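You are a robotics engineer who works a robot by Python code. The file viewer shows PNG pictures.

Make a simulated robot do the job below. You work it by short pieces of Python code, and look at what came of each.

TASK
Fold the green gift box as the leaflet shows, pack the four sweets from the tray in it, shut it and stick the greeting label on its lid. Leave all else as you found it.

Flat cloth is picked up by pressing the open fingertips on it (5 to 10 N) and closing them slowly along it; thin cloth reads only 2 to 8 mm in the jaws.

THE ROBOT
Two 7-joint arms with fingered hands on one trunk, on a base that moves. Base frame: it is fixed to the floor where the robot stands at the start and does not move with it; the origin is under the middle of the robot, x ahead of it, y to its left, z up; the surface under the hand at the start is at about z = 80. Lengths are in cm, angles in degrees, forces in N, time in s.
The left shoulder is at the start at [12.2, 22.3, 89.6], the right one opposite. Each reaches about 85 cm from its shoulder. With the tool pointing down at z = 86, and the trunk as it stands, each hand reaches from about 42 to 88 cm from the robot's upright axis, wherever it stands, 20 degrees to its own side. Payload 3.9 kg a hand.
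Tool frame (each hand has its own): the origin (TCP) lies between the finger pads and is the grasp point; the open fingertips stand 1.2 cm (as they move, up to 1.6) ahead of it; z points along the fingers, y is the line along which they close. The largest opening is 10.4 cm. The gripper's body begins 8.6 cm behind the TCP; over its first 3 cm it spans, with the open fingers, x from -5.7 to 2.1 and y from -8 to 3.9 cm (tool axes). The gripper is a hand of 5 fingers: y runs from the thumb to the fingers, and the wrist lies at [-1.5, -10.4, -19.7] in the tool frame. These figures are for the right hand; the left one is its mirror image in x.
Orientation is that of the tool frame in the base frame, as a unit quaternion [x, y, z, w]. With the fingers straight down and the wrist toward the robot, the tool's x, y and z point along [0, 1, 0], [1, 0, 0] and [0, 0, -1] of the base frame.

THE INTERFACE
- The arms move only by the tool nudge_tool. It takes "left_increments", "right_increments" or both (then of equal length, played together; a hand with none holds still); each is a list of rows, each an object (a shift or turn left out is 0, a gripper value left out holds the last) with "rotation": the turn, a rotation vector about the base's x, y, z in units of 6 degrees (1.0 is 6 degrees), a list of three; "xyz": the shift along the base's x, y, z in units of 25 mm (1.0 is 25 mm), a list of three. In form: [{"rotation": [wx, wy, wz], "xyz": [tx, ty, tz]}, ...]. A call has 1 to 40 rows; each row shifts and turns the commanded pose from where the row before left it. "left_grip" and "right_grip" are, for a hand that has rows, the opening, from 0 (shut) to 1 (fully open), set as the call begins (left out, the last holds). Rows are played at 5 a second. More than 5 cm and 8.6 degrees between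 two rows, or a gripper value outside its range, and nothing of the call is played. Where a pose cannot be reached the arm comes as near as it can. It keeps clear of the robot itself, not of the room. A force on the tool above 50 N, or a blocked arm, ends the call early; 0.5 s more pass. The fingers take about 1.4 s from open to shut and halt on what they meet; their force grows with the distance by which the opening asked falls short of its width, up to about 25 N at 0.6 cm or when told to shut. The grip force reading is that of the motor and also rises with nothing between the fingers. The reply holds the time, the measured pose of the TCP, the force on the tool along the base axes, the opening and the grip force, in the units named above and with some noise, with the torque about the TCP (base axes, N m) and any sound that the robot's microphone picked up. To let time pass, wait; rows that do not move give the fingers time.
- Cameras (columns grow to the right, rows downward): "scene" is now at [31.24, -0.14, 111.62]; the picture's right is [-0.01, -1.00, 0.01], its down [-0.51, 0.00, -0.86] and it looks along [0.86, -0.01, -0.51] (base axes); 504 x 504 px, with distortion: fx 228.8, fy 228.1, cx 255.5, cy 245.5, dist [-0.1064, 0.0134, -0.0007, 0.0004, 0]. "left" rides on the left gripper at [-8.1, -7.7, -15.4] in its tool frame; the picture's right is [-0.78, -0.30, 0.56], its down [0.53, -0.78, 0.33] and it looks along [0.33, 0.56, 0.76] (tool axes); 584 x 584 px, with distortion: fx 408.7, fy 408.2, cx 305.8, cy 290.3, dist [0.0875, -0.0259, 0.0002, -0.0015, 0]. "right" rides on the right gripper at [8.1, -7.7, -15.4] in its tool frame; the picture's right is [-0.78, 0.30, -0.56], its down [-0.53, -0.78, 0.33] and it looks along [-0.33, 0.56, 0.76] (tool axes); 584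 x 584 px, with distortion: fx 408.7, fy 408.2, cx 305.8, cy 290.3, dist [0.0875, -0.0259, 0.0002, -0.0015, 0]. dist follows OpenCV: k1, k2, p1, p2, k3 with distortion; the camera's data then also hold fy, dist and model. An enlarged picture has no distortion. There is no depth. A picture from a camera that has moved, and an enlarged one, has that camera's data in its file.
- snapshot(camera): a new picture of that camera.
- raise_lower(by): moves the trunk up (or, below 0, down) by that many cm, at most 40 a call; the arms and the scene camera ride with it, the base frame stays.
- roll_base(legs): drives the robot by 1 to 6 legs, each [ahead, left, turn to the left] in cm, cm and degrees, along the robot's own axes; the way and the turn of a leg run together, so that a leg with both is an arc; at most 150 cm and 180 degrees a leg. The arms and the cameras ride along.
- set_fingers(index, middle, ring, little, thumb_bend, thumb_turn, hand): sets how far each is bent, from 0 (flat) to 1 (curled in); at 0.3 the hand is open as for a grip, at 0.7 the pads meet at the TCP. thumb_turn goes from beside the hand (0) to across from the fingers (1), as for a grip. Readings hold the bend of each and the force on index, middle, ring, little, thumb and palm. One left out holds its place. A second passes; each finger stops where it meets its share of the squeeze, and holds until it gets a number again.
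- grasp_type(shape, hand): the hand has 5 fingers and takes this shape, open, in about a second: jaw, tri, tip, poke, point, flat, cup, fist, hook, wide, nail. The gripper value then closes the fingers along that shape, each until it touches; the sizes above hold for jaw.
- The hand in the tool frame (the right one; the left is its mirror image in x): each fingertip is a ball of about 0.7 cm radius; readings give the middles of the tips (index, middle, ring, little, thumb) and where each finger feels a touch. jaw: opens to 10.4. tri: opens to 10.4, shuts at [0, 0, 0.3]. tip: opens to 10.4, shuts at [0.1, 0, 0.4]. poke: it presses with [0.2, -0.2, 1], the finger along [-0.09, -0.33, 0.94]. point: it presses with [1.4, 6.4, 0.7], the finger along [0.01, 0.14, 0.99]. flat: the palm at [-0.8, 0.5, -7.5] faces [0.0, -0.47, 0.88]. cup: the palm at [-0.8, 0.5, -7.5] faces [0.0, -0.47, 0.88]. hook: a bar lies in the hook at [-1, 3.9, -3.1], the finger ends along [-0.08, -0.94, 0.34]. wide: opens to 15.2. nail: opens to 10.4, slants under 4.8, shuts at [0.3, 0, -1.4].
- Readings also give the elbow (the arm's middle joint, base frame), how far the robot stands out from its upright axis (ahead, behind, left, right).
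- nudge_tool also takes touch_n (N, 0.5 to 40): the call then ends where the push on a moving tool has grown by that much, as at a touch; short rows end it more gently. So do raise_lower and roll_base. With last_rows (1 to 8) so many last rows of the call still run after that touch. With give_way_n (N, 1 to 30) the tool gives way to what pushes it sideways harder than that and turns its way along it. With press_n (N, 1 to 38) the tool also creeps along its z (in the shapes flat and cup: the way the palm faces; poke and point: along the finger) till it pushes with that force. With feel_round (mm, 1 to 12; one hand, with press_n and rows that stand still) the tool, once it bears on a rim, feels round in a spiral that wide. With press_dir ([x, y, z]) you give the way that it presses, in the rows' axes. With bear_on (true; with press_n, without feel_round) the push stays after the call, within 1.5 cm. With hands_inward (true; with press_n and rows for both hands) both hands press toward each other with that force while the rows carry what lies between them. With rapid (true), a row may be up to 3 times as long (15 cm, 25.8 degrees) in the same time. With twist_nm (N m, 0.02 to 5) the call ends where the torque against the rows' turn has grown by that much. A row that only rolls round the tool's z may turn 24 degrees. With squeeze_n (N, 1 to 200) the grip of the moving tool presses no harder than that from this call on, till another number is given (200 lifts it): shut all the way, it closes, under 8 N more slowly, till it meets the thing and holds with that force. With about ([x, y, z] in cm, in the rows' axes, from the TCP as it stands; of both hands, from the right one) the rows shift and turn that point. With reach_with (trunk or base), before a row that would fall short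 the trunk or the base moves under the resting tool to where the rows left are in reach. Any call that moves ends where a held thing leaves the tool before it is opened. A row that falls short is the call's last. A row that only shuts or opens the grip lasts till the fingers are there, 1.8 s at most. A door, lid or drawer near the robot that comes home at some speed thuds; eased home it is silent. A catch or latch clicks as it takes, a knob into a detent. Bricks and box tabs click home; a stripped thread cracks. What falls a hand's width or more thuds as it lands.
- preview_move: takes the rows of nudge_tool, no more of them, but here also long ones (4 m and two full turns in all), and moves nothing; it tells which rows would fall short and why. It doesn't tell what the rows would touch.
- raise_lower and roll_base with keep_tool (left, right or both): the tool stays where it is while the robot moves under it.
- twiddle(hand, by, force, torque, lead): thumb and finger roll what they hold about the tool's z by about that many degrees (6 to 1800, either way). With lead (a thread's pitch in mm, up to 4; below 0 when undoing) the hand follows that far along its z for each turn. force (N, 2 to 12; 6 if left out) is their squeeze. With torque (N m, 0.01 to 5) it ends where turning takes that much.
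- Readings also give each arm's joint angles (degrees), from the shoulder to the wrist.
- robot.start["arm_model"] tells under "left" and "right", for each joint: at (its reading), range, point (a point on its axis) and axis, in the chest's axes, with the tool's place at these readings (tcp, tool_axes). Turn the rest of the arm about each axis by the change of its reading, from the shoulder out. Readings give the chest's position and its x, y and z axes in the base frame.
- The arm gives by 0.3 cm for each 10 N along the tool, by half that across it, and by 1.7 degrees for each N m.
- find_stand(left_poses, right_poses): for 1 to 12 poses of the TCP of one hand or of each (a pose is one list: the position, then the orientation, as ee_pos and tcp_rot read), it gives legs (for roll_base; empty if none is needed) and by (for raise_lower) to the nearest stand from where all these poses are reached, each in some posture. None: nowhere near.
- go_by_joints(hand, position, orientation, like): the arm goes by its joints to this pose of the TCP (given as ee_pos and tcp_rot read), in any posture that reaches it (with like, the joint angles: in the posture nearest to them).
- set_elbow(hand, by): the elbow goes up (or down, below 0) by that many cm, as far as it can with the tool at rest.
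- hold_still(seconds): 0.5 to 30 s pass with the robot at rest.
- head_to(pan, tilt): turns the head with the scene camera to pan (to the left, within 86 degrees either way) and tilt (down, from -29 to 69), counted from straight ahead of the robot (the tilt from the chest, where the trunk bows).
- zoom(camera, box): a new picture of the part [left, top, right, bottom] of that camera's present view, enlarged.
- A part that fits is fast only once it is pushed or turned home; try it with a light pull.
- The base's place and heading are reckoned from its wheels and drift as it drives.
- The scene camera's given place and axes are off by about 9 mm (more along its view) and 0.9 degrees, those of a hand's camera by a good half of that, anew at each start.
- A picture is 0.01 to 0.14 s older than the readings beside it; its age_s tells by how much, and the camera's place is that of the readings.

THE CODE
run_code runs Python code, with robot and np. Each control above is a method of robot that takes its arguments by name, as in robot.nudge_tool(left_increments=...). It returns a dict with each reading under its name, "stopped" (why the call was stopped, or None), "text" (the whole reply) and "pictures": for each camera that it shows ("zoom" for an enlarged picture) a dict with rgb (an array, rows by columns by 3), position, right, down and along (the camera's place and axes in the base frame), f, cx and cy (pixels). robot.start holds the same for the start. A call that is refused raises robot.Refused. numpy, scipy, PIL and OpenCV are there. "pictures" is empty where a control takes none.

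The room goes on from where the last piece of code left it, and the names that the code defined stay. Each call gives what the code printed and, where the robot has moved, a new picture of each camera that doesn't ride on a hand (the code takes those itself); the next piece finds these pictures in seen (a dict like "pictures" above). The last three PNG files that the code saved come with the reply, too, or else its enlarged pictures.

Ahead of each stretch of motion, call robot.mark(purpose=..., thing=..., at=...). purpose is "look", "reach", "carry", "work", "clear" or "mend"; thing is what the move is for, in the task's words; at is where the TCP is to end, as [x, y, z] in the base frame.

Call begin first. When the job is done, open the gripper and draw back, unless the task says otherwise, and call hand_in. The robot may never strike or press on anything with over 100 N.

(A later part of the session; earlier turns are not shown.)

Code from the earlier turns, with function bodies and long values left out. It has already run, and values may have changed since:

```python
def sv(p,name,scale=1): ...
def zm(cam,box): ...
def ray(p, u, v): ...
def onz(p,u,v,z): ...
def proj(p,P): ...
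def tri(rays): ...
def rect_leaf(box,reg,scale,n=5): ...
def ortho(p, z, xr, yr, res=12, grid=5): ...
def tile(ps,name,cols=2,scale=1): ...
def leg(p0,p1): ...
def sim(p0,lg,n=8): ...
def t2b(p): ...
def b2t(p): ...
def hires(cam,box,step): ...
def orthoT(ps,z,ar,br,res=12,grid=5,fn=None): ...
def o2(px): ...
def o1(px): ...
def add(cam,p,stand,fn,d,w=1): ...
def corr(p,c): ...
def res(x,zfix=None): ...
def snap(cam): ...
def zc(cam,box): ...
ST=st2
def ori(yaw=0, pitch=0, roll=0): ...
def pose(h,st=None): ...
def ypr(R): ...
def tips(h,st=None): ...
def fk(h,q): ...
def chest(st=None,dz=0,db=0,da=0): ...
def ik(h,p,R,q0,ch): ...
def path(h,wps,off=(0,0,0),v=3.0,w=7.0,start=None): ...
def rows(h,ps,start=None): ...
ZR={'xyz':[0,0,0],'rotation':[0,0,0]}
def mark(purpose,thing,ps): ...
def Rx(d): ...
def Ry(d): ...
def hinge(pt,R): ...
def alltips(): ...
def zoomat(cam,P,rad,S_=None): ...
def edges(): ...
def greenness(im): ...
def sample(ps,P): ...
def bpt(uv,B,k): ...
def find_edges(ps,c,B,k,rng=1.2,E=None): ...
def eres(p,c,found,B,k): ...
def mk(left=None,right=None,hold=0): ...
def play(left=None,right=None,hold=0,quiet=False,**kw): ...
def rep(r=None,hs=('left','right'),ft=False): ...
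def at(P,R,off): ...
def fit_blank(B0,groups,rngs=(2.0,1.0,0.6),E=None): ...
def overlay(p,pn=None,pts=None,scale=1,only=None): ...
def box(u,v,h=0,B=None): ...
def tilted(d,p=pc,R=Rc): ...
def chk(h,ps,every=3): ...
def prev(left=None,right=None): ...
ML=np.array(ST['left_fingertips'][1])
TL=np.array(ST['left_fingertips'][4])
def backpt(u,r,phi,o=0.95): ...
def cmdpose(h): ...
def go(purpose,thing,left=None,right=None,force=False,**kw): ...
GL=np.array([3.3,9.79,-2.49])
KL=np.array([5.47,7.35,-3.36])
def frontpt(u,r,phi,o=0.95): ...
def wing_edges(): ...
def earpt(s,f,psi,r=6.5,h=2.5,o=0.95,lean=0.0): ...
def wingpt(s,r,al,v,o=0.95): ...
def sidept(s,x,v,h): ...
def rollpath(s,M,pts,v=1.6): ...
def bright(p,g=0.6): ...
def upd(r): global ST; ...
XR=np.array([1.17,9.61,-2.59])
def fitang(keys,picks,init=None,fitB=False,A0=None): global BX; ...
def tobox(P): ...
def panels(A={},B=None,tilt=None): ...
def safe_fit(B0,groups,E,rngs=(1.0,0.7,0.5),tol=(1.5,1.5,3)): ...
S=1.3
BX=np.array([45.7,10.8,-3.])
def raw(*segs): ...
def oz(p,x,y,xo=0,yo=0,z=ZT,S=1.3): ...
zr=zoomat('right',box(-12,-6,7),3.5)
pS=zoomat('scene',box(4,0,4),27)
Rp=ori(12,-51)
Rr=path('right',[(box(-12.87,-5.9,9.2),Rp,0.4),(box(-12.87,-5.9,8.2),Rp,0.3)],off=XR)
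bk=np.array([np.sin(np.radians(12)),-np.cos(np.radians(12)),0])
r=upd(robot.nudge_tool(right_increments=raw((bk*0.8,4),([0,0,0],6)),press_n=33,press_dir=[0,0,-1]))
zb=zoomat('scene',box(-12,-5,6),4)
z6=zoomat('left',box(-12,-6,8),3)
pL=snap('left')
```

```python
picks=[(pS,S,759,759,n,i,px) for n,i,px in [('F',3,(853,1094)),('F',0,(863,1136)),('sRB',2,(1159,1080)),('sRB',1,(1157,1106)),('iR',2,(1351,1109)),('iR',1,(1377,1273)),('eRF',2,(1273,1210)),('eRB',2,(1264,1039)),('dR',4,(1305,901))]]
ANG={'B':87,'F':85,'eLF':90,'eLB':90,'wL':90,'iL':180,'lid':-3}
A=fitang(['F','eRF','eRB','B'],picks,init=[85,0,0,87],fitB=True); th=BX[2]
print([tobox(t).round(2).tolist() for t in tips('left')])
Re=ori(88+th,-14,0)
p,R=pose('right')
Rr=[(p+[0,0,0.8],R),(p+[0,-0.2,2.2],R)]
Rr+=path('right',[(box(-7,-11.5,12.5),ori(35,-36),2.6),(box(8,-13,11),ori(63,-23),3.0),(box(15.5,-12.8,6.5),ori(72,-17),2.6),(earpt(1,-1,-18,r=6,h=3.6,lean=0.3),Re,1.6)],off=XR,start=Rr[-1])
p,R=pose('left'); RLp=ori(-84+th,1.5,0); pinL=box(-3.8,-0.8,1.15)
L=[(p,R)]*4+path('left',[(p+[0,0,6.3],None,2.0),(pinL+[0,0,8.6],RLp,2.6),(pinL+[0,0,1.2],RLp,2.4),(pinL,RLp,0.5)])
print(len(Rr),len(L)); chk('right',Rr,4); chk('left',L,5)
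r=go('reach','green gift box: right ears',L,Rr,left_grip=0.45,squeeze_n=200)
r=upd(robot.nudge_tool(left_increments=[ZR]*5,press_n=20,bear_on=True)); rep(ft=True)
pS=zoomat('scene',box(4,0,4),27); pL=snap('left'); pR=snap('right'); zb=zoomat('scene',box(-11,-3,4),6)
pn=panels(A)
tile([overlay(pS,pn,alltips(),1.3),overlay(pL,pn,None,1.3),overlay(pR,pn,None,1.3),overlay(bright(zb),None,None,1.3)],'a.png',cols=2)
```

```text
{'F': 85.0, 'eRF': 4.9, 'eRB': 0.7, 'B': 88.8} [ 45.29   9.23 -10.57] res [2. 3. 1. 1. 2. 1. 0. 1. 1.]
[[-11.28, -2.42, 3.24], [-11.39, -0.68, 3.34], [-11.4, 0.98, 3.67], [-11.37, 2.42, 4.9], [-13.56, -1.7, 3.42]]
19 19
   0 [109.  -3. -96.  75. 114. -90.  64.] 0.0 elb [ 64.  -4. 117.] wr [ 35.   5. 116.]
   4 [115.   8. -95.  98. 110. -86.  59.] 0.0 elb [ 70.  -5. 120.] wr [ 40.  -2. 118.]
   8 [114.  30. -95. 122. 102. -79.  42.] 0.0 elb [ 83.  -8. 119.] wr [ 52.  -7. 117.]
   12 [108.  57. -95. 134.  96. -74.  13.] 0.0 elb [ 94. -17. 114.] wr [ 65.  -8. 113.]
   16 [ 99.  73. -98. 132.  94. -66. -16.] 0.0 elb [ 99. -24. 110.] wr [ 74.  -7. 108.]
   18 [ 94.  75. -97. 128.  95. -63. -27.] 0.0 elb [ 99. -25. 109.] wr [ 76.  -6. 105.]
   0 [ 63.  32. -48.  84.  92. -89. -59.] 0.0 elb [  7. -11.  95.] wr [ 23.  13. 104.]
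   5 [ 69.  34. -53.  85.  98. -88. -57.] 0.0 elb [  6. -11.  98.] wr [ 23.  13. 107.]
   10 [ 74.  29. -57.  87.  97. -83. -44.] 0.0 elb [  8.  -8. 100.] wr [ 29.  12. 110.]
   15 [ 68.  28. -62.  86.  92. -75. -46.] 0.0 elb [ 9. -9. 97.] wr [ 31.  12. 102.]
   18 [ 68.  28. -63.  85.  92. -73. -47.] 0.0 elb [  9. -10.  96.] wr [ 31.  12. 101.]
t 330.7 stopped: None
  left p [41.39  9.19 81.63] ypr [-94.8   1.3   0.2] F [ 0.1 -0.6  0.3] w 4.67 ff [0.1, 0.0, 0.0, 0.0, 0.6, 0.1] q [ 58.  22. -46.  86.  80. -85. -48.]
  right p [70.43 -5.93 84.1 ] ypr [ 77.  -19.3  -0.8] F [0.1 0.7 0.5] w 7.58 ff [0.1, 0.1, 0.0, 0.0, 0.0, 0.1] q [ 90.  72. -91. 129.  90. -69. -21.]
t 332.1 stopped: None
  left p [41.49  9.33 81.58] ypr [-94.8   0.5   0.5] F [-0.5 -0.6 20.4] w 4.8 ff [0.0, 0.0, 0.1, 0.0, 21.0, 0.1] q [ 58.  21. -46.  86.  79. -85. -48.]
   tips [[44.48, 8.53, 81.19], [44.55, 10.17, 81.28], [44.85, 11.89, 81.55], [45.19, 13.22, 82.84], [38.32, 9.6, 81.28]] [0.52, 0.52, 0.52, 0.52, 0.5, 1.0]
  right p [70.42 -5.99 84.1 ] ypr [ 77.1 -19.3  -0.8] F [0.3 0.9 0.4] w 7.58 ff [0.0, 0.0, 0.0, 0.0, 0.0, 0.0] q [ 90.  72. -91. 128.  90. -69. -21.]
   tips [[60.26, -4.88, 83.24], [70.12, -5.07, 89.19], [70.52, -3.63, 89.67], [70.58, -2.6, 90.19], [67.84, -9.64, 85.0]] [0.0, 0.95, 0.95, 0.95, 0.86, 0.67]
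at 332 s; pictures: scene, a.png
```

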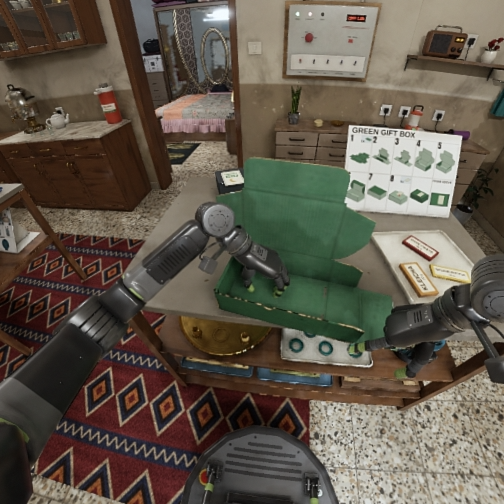

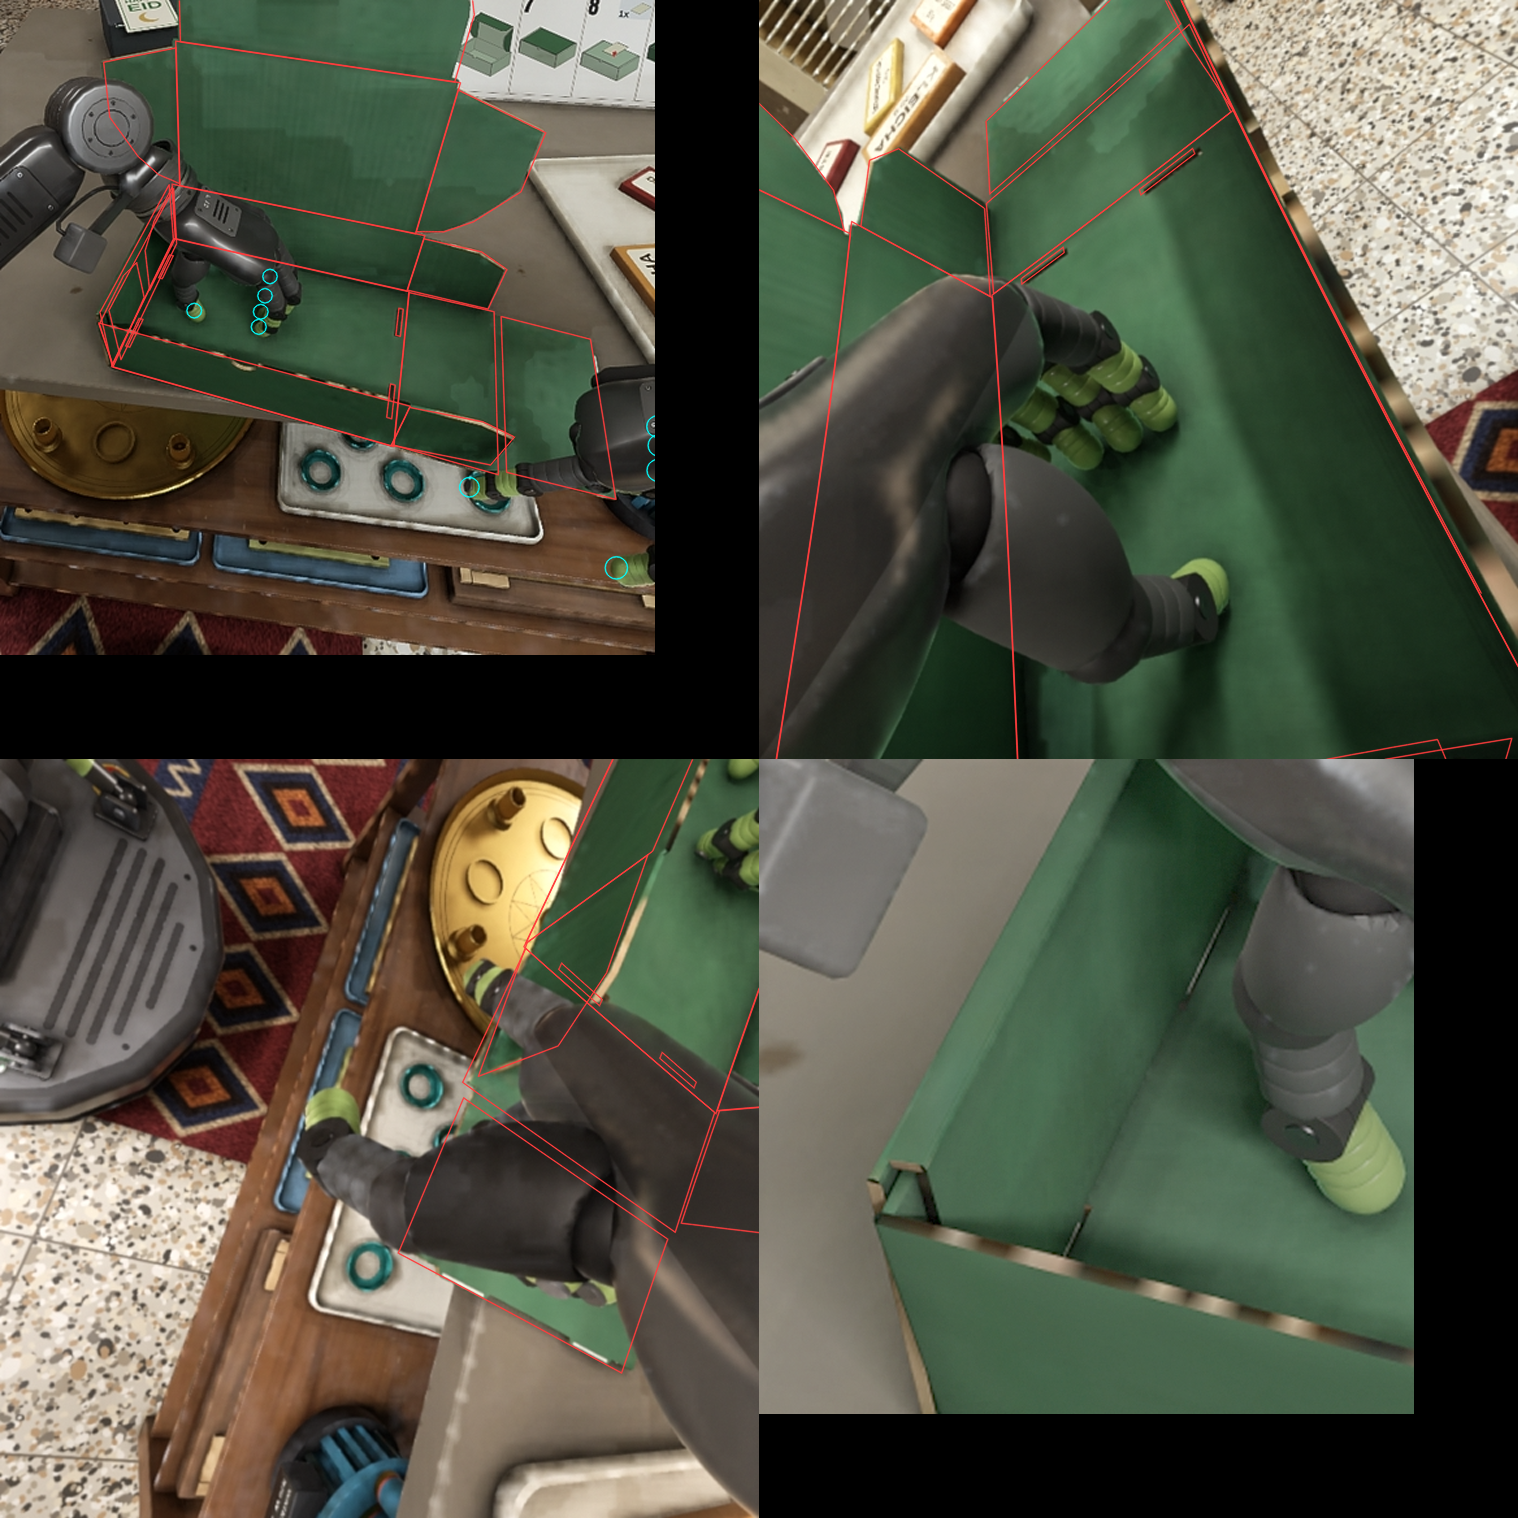

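```python
Re=ori(88+th,-14,0)
wps=[(earpt(1,-1,a,r=r,h=3.0,lean=0.25),Re,1.5) for a,r in [(-6,6.1),(7,6.1),(20,6.0),(33,5.9),(46,5.8),(59,5.7),(72,5.6),(85,5.5),(97,5.4),(108,5.4),(118,5.4),(127,5.4)]]
pr=path('right',wps,off=XR)
go('work','green gift box: right ears',right=pr,hold=4); rep(hs=['left'])
i1=overlay(zoomat('scene',box(12,0,4),18),panels({**A,'eRF':127}),alltips(),1.3)
wps=[(box(12,-1.4,3.0),Re,1.4),(box(16.5,0.8,3.2),Re,2.2),(box(22.3,3.5,3.4),ori(85+th,-14,0),2.6),(box(22.3,10.3,3.4),ori(84+th,-14,0),2.6),(earpt(1,1,-10,r=6.2,h=3.1),ori(84+th,-14,0),2.0)]
pr=path('right',wps,off=XR)
go('reach','green gift box: right ears',right=pr,hold=1)
pn=panels({**A,'eRF':85}); tile([i1,overlay(zoomat('scene',box(12,2,4),18),pn,alltips(),1.3),overlay(snap('right'),pn,alltips(),1.3),overlay(snap('left'),pn,None,1.3)],'a.png',2)
```

```text
t 336.6 stopped: None
  right p [64.27  2.93 83.18] ypr [ 77.1 -14.    0.2] F [ 1.6  0.3 -0.2] w 7.14 ff [1.1, 0.0, 0.0, 0.1, 0.0, 0.0] q [ 90.  55. -93. 110.  94. -63. -24.]
t 336.6 stopped: None
  left p [41.45  9.31 81.6 ] ypr [-94.6   0.3   0.4] F [-1.9 -3.2 19. ] w 4.77 ff [0.0, 0.0, 0.0, 0.1, 19.0, 0.1] q [ 58.  21. -46.  86.  79. -85. -48.]
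t 340.1 stopped: None
  right p [74.76 14.07 83.11] ypr [ 73.7 -14.   -0.3] F [ 0.6 -0.6 -0.1] w 7.33 ff [0.0, 0.0, 0.0, 0.1, 0.0, 0.1] q [ 89.  52. -90.  78. 105. -69. -50.]
at 340 s; pictures: scene, a.png
```

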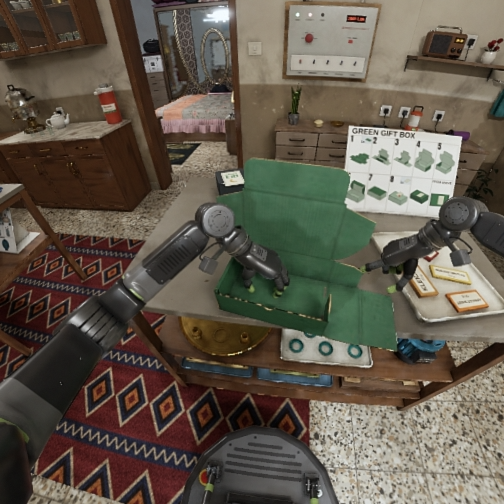

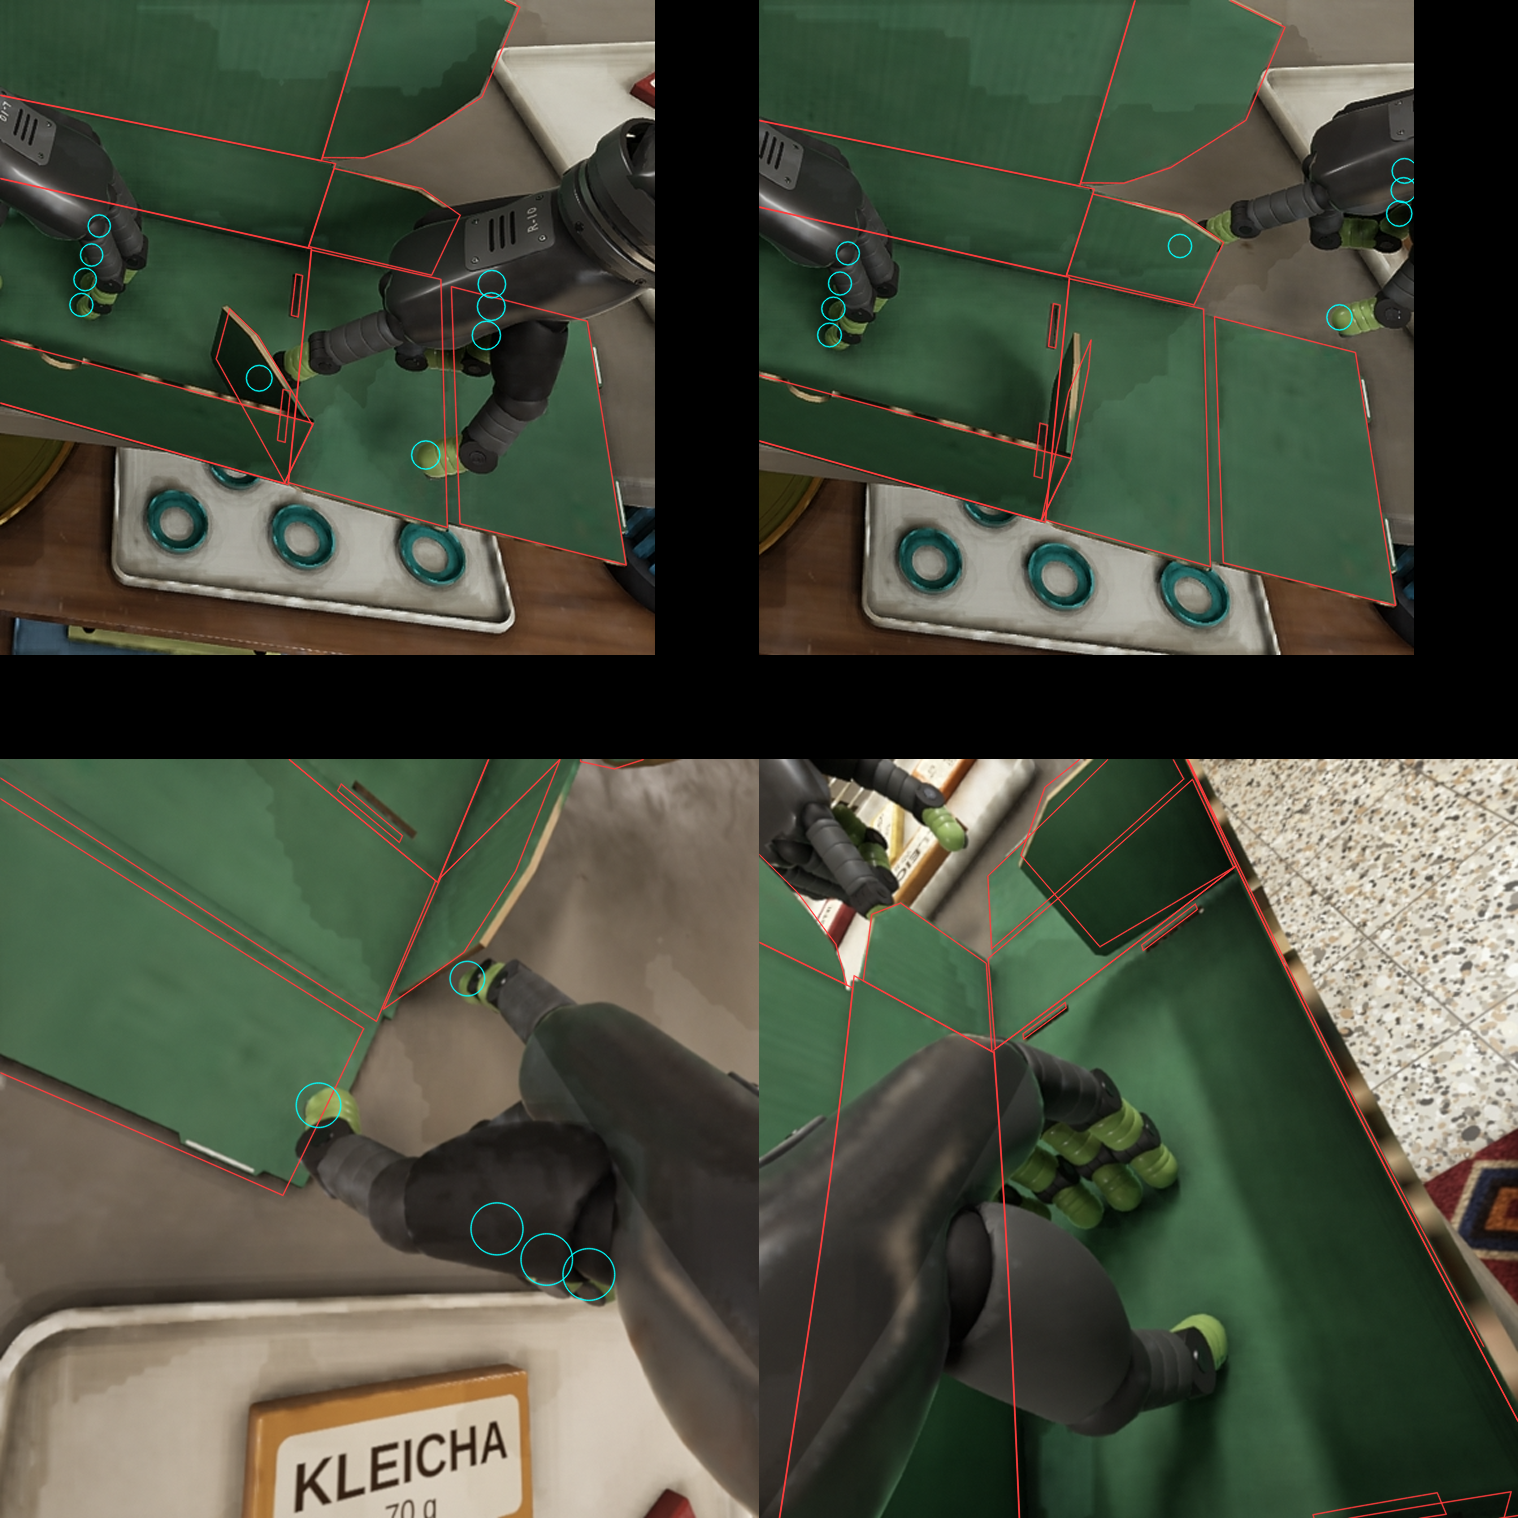

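```python
wps=[(earpt(1,1,a,r=r,h=h),ori(yw+th,-14,0),1.4) for a,r,yw,h in [(0,6.0,85,2.9),(13,5.9,85,2.7),(26,5.8,84,2.5),(39,5.6,82,2.4),(52,5.4,80,2.3),(65,5.3,78,2.3),(78,5.2,75,2.3),(91,5.1,73,2.3),(104,5.1,71,2.3),(116,5.1,70,2.3),(127,5.1,69,2.3)]]
pr=path('right',wps,off=XR)
go('work','green gift box: right ears',right=pr,hold=3); rep(hs=['left'])
pn=panels({**A,'eRF':91,'eRB':127}); tile([overlay(zoomat('scene',box(12,2,4),18),pn,alltips(),1.3),overlay(snap('left'),pn,None,1.3)],'a.png',2)
print(GL,ML,KL,TL)
```

```text
t 343.3 stopped: None
  right p [64.48  6.76 82.26] ypr [ 58.4 -14.   -0.1] F [ 0.7  0.5 -0.1] w 7.18 ff [1.2, 0.1, 0.1, 0.1, 0.0, 0.1] q [ 90.  53. -93. 106.  87. -61.  -6.]
t 343.3 stopped: None
  left p [41.42  9.45 81.43] ypr [-94.5   0.4   0.6] F [-2.3 -1.7 19.6] w 4.8 ff [0.0, 0.1, 0.1, 0.0, 19.7, 0.0] q [ 58.  21. -46.  86.  79. -85. -48.]
[ 3.3   9.79 -2.49] [ 1.09 10.56 -1.9 ] [ 5.47  7.35 -3.36] [-4.09  5.62 -4.66]
at 343 s; pictures: scene, a.png
```

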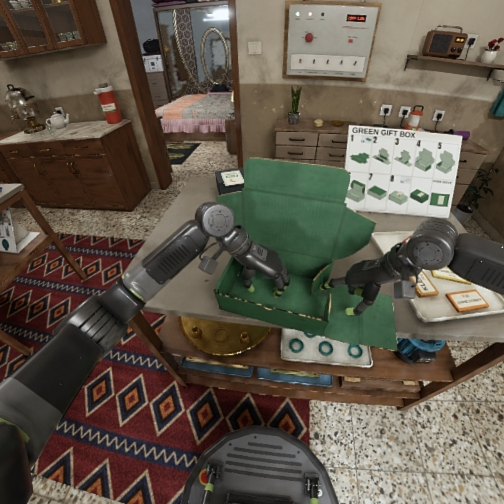

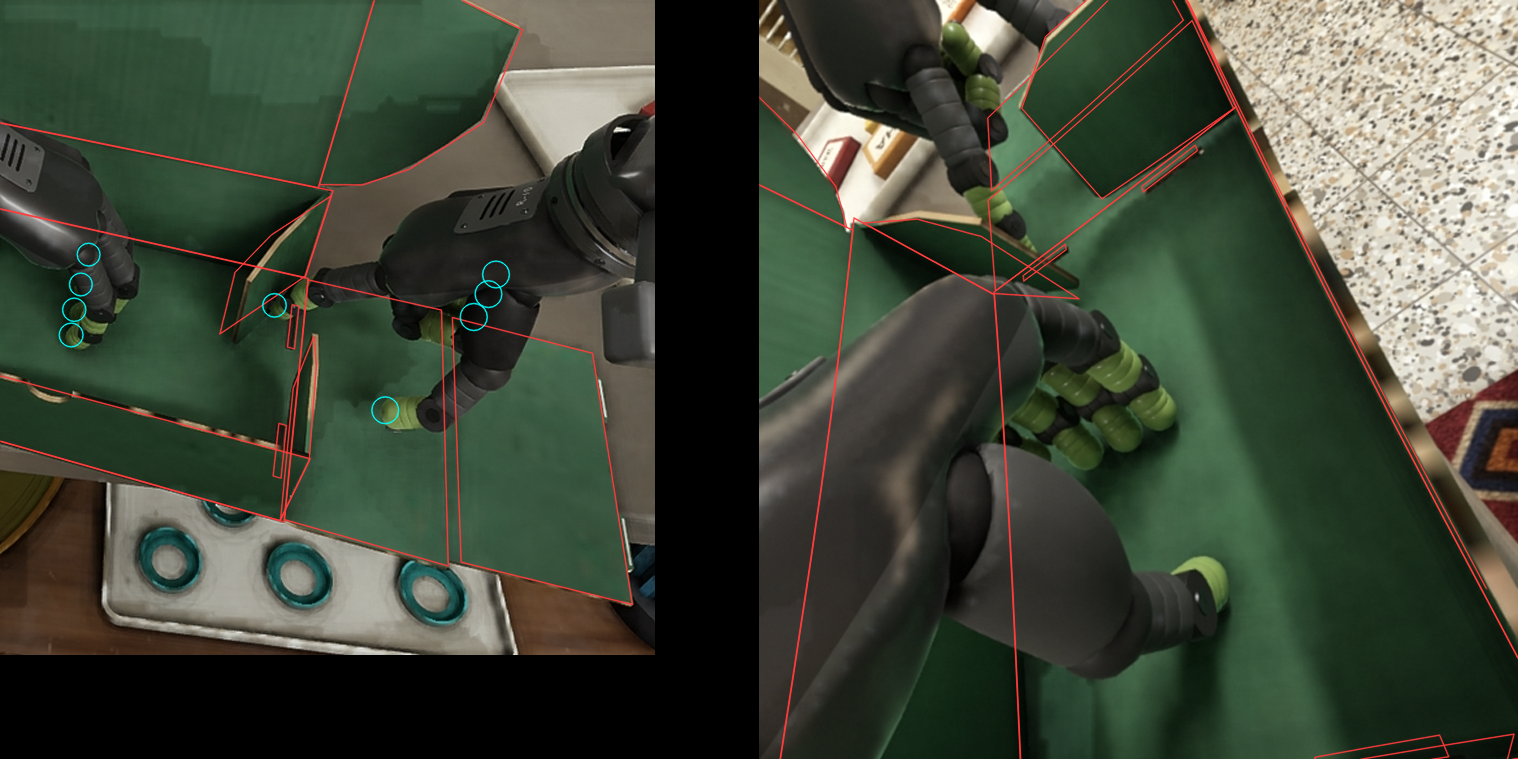

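```python
MX=np.array([-1,1,1]); GR,MR,KR,TR=GL*MX,ML*MX,KL*MX,TL*MX
pr=path('right',[(box(13.5,2.6,2.6),ori(69+th,-14,0),1.6),(box(17.5,-1,4.5),ori(70+th,-8,0),2.4),(box(19.5,-4,6),ori(70+th,0,0),2.6)],off=XR)
go('reach','green gift box: right side',right=pr,quiet=True)
upd(robot.grasp_type(shape='flat',hand='right'))
Rw=ori(55+th,22,0)
pr=path('right',[(box(20.5,-7.5,4.5),ori(70+th,8,0),3.2),(box(21,-10.6,1.5),ori(66+th,16,0),2.6),(box(20.5,-10.3,-2.2),ori(58+th,22,0),1.8),(box(19.3,-6.8,-2.2),Rw,1.3)],off=GR)
chk('right',pr,2)
go('reach','green gift box: right side',right=pr,hold=1); rep(hs=['right'],ft=True); print([tobox(t).round(1).tolist() for t in tips('right')])
pn=panels({**A,'eRF':91,'eRB':85}); tile([overlay(zoomat('scene',box(18,-2,2),16),pn,alltips(),1.3),overlay(snap('left'),pn,None,1.3),overlay(snap('right'),pn,alltips(),1.3)],'a.png',2)
```

```text
0 [ 81.  87. -92. 127.  97. -41. -27.] 0.0 elb [101. -32. 108.] wr [ 83.  -9. 102.]
   2 [ 75.  95. -96. 136.  95. -29. -31.] 0.0 elb [101. -37. 109.] wr [ 82. -15.  99.]
   4 [  64.   97. -105.  136.  100.   -7.  -47.] 0.0 elb [101. -38. 110.] wr [ 83. -20.  93.]
   6 [  54.   91. -106.  134.  106.    9.  -57.] 0.0 elb [101. -35. 108.] wr [ 82. -22.  89.]
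   8 [  49.   86. -103.  132.  111.   16.  -61.] 0.0 elb [101. -33. 106.] wr [ 80. -22.  86.]
   10 [  50.   83. -102.  131.  124.   17.  -71.] 0.0 elb [100. -32. 105.] wr [ 79. -20.  86.]
t 349.8 stopped: None
  right p [66.35 -9.1  71.9 ] ypr [44.9 22.   0.2] F [-0.1  0.2  0.1] w 9.62 ff [0.0, 0.0, 0.1, 0.2, 0.1, 0.0] q [  73.   82. -125.  131.  119.   19.  -64.]
t 349.8 stopped: None
  right p [66.35 -9.1  71.9 ] ypr [44.9 22.   0.2] F [-0.1  0.2  0.1] w 9.62 ff [0.0, 0.0, 0.1, 0.2, 0.1, 0.0] q [  73.   82. -125.  131.  119.   19.  -64.]
   tips [[59.93, -4.2, 77.73], [60.82, -1.88, 77.61], [62.99, -0.99, 77.76], [66.24, -1.16, 78.1], [61.02, -9.63, 78.39]] [0.0, 0.0, 0.0, 0.0, 0.7, 0.0]
[[16.9, -10.5, -2.5], [17.3, -8.1, -2.6], [19.3, -6.8, -2.5], [22.5, -6.4, -2.2], [18.9, -15.7, -1.9]]
at 350 s; pictures: scene, a.png
```

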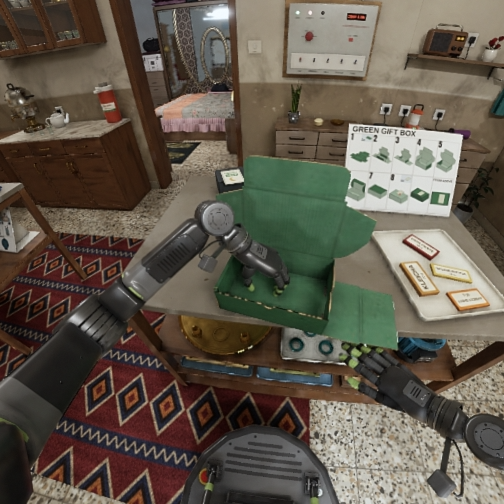

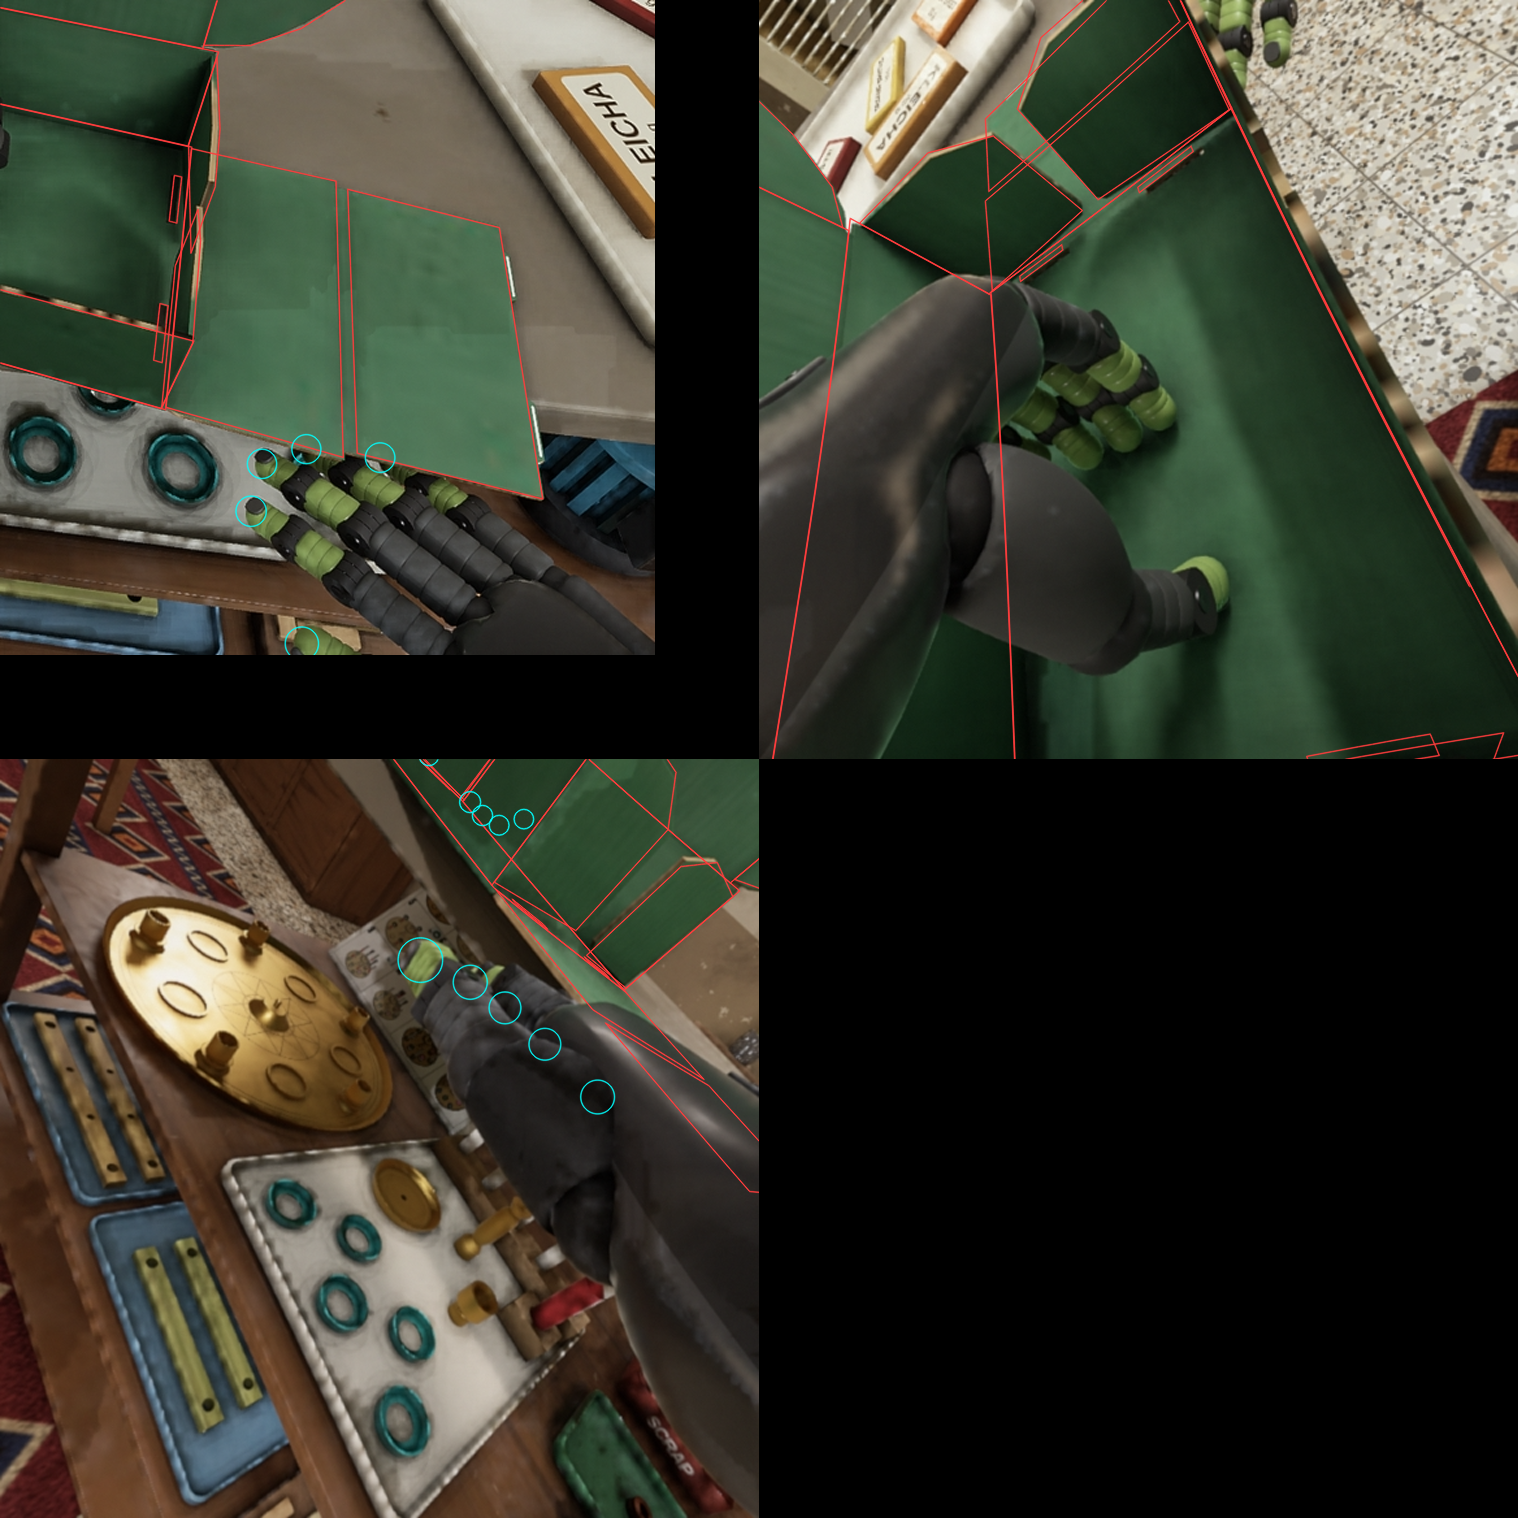

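```python
pr=path('right',[(box(19.3,-6.6,-0.9),Rw,0.8),(box(19.3,-6.4,1.1),Rw,0.7),(box(19.3,-4.6,2.4),ori(59+th,22,0),1.0)],off=GR)
pr+=path('right',[(wingpt(1,6.3,50,-3.2),ori(67+th,20,0),1.2),(wingpt(1,6.5,70,-1),ori(77+th,16,0),1.2),(wingpt(1,6.6,89,0),ori(85+th,12,0),0.8)],off=MR,start=pr[-1])
chk('right',pr,4)
go('work','green gift box: right side',right=pr,hold=3); rep(hs=['left'])
pn=panels({**A,'wR':89,'eRF':90,'eRB':90}); tile([overlay(zoomat('scene',box(10,0,6),20),pn,alltips(),1.3),overlay(snap('left'),pn,None,1.3),overlay(snap('right'),pn,alltips(),1.3)],'a.png',2)
```

```text
0 [  65.   84. -116.  132.  126.   17.  -71.] 0.0 elb [100. -32. 106.] wr [ 79. -20.  87.]
   4 [  65.   88. -110.  136.  141.   14.  -84.] 0.01 elb [101. -33. 107.] wr [ 79. -20.  90.]
   8 [ 65.  89. -99. 130.  82.  -4. -22.] 0.03 elb [101. -33. 107.] wr [ 82. -15.  92.]
   12 [ 67.  82. -85. 119. 120. -28. -55.] 0.0 elb [100. -30. 106.] wr [83. -7. 96.]
   16 [ 72.  74. -81. 111. 119. -43. -55.] 0.0 elb [ 99. -25. 105.] wr [82. -1. 99.]
   17 [ 72.  72. -79. 109. 118. -47. -55.] 0.0 elb [ 98. -24. 104.] wr [ 82.   1. 100.]
t 357.9 stopped: None
  right p [67.75  3.18 82.78] ypr [74.1 12.1 -0.1] F [ 1.2 -0.6 -0.6] w 9.62 ff [0.0, 1.1, 0.0, 0.1, 0.0, 0.0] q [-58. 116.  37. 109. 151. -30. -80.]
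t 357.9 stopped: None
  left p [41.8   9.63 81.53] ypr [-95.1   0.7   1. ] F [ 3.6  6.8 18.8] w 4.8 ff [0.1, 0.0, 0.1, 0.1, 19.1, 0.1] q [ 58.  21. -46.  86.  79. -85. -49.]
at 358 s; pictures: scene, a.png
```

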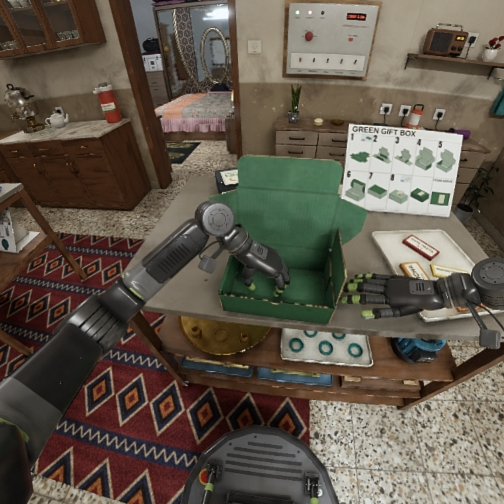

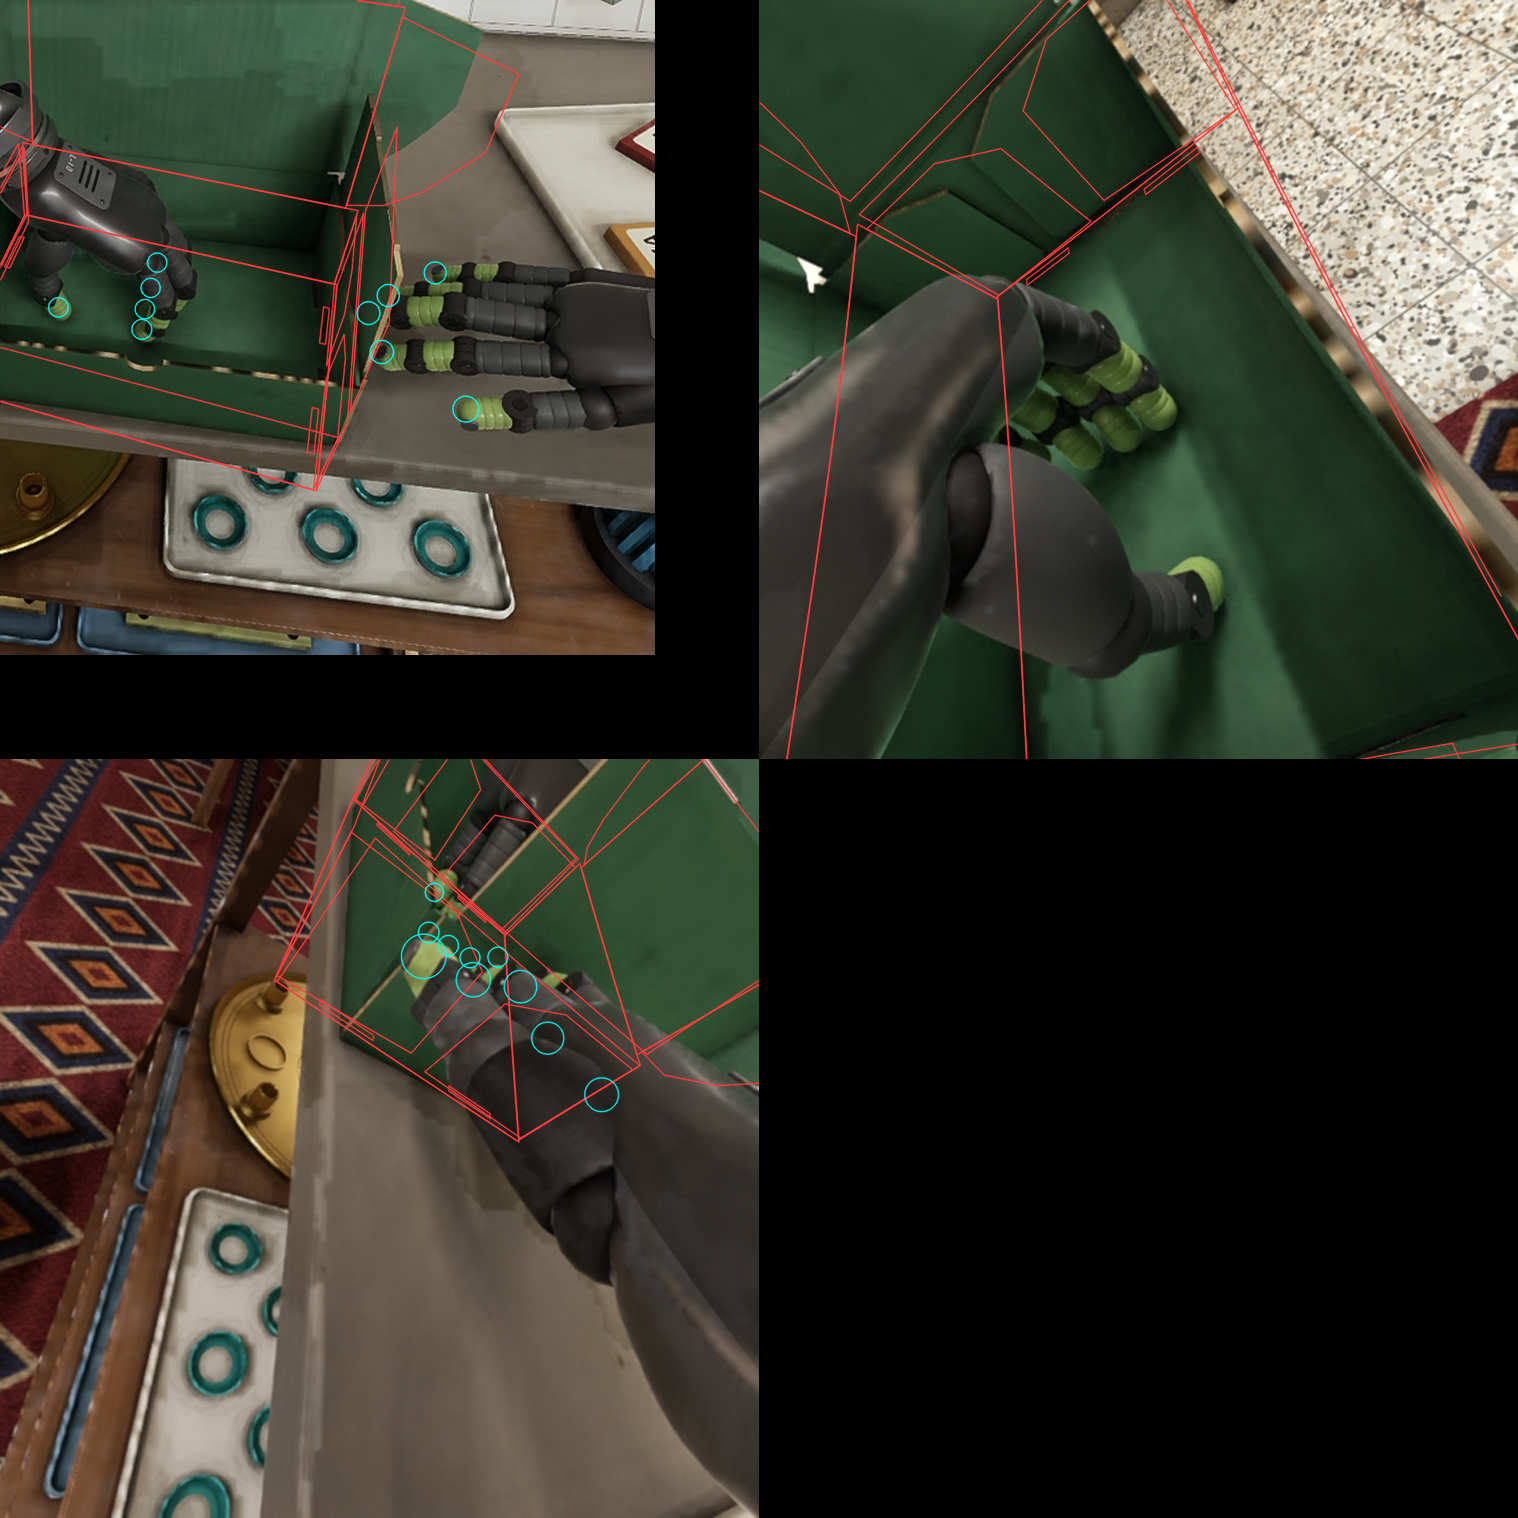

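```python
pS=zoomat('scene',box(2,2,10),26); pL=snap('left'); pR=snap('right'); zb=zoomat('scene',box(11,1,6),10)
tile([pS,pL,pR,bright(zb)],'a.png',cols=2,scale=1.3)
print(b2t(np.array(ST['right_elbow'])))
```

```text
[ 96.64 -18.68 114.64]
at 358 s; pictures: a.png
```

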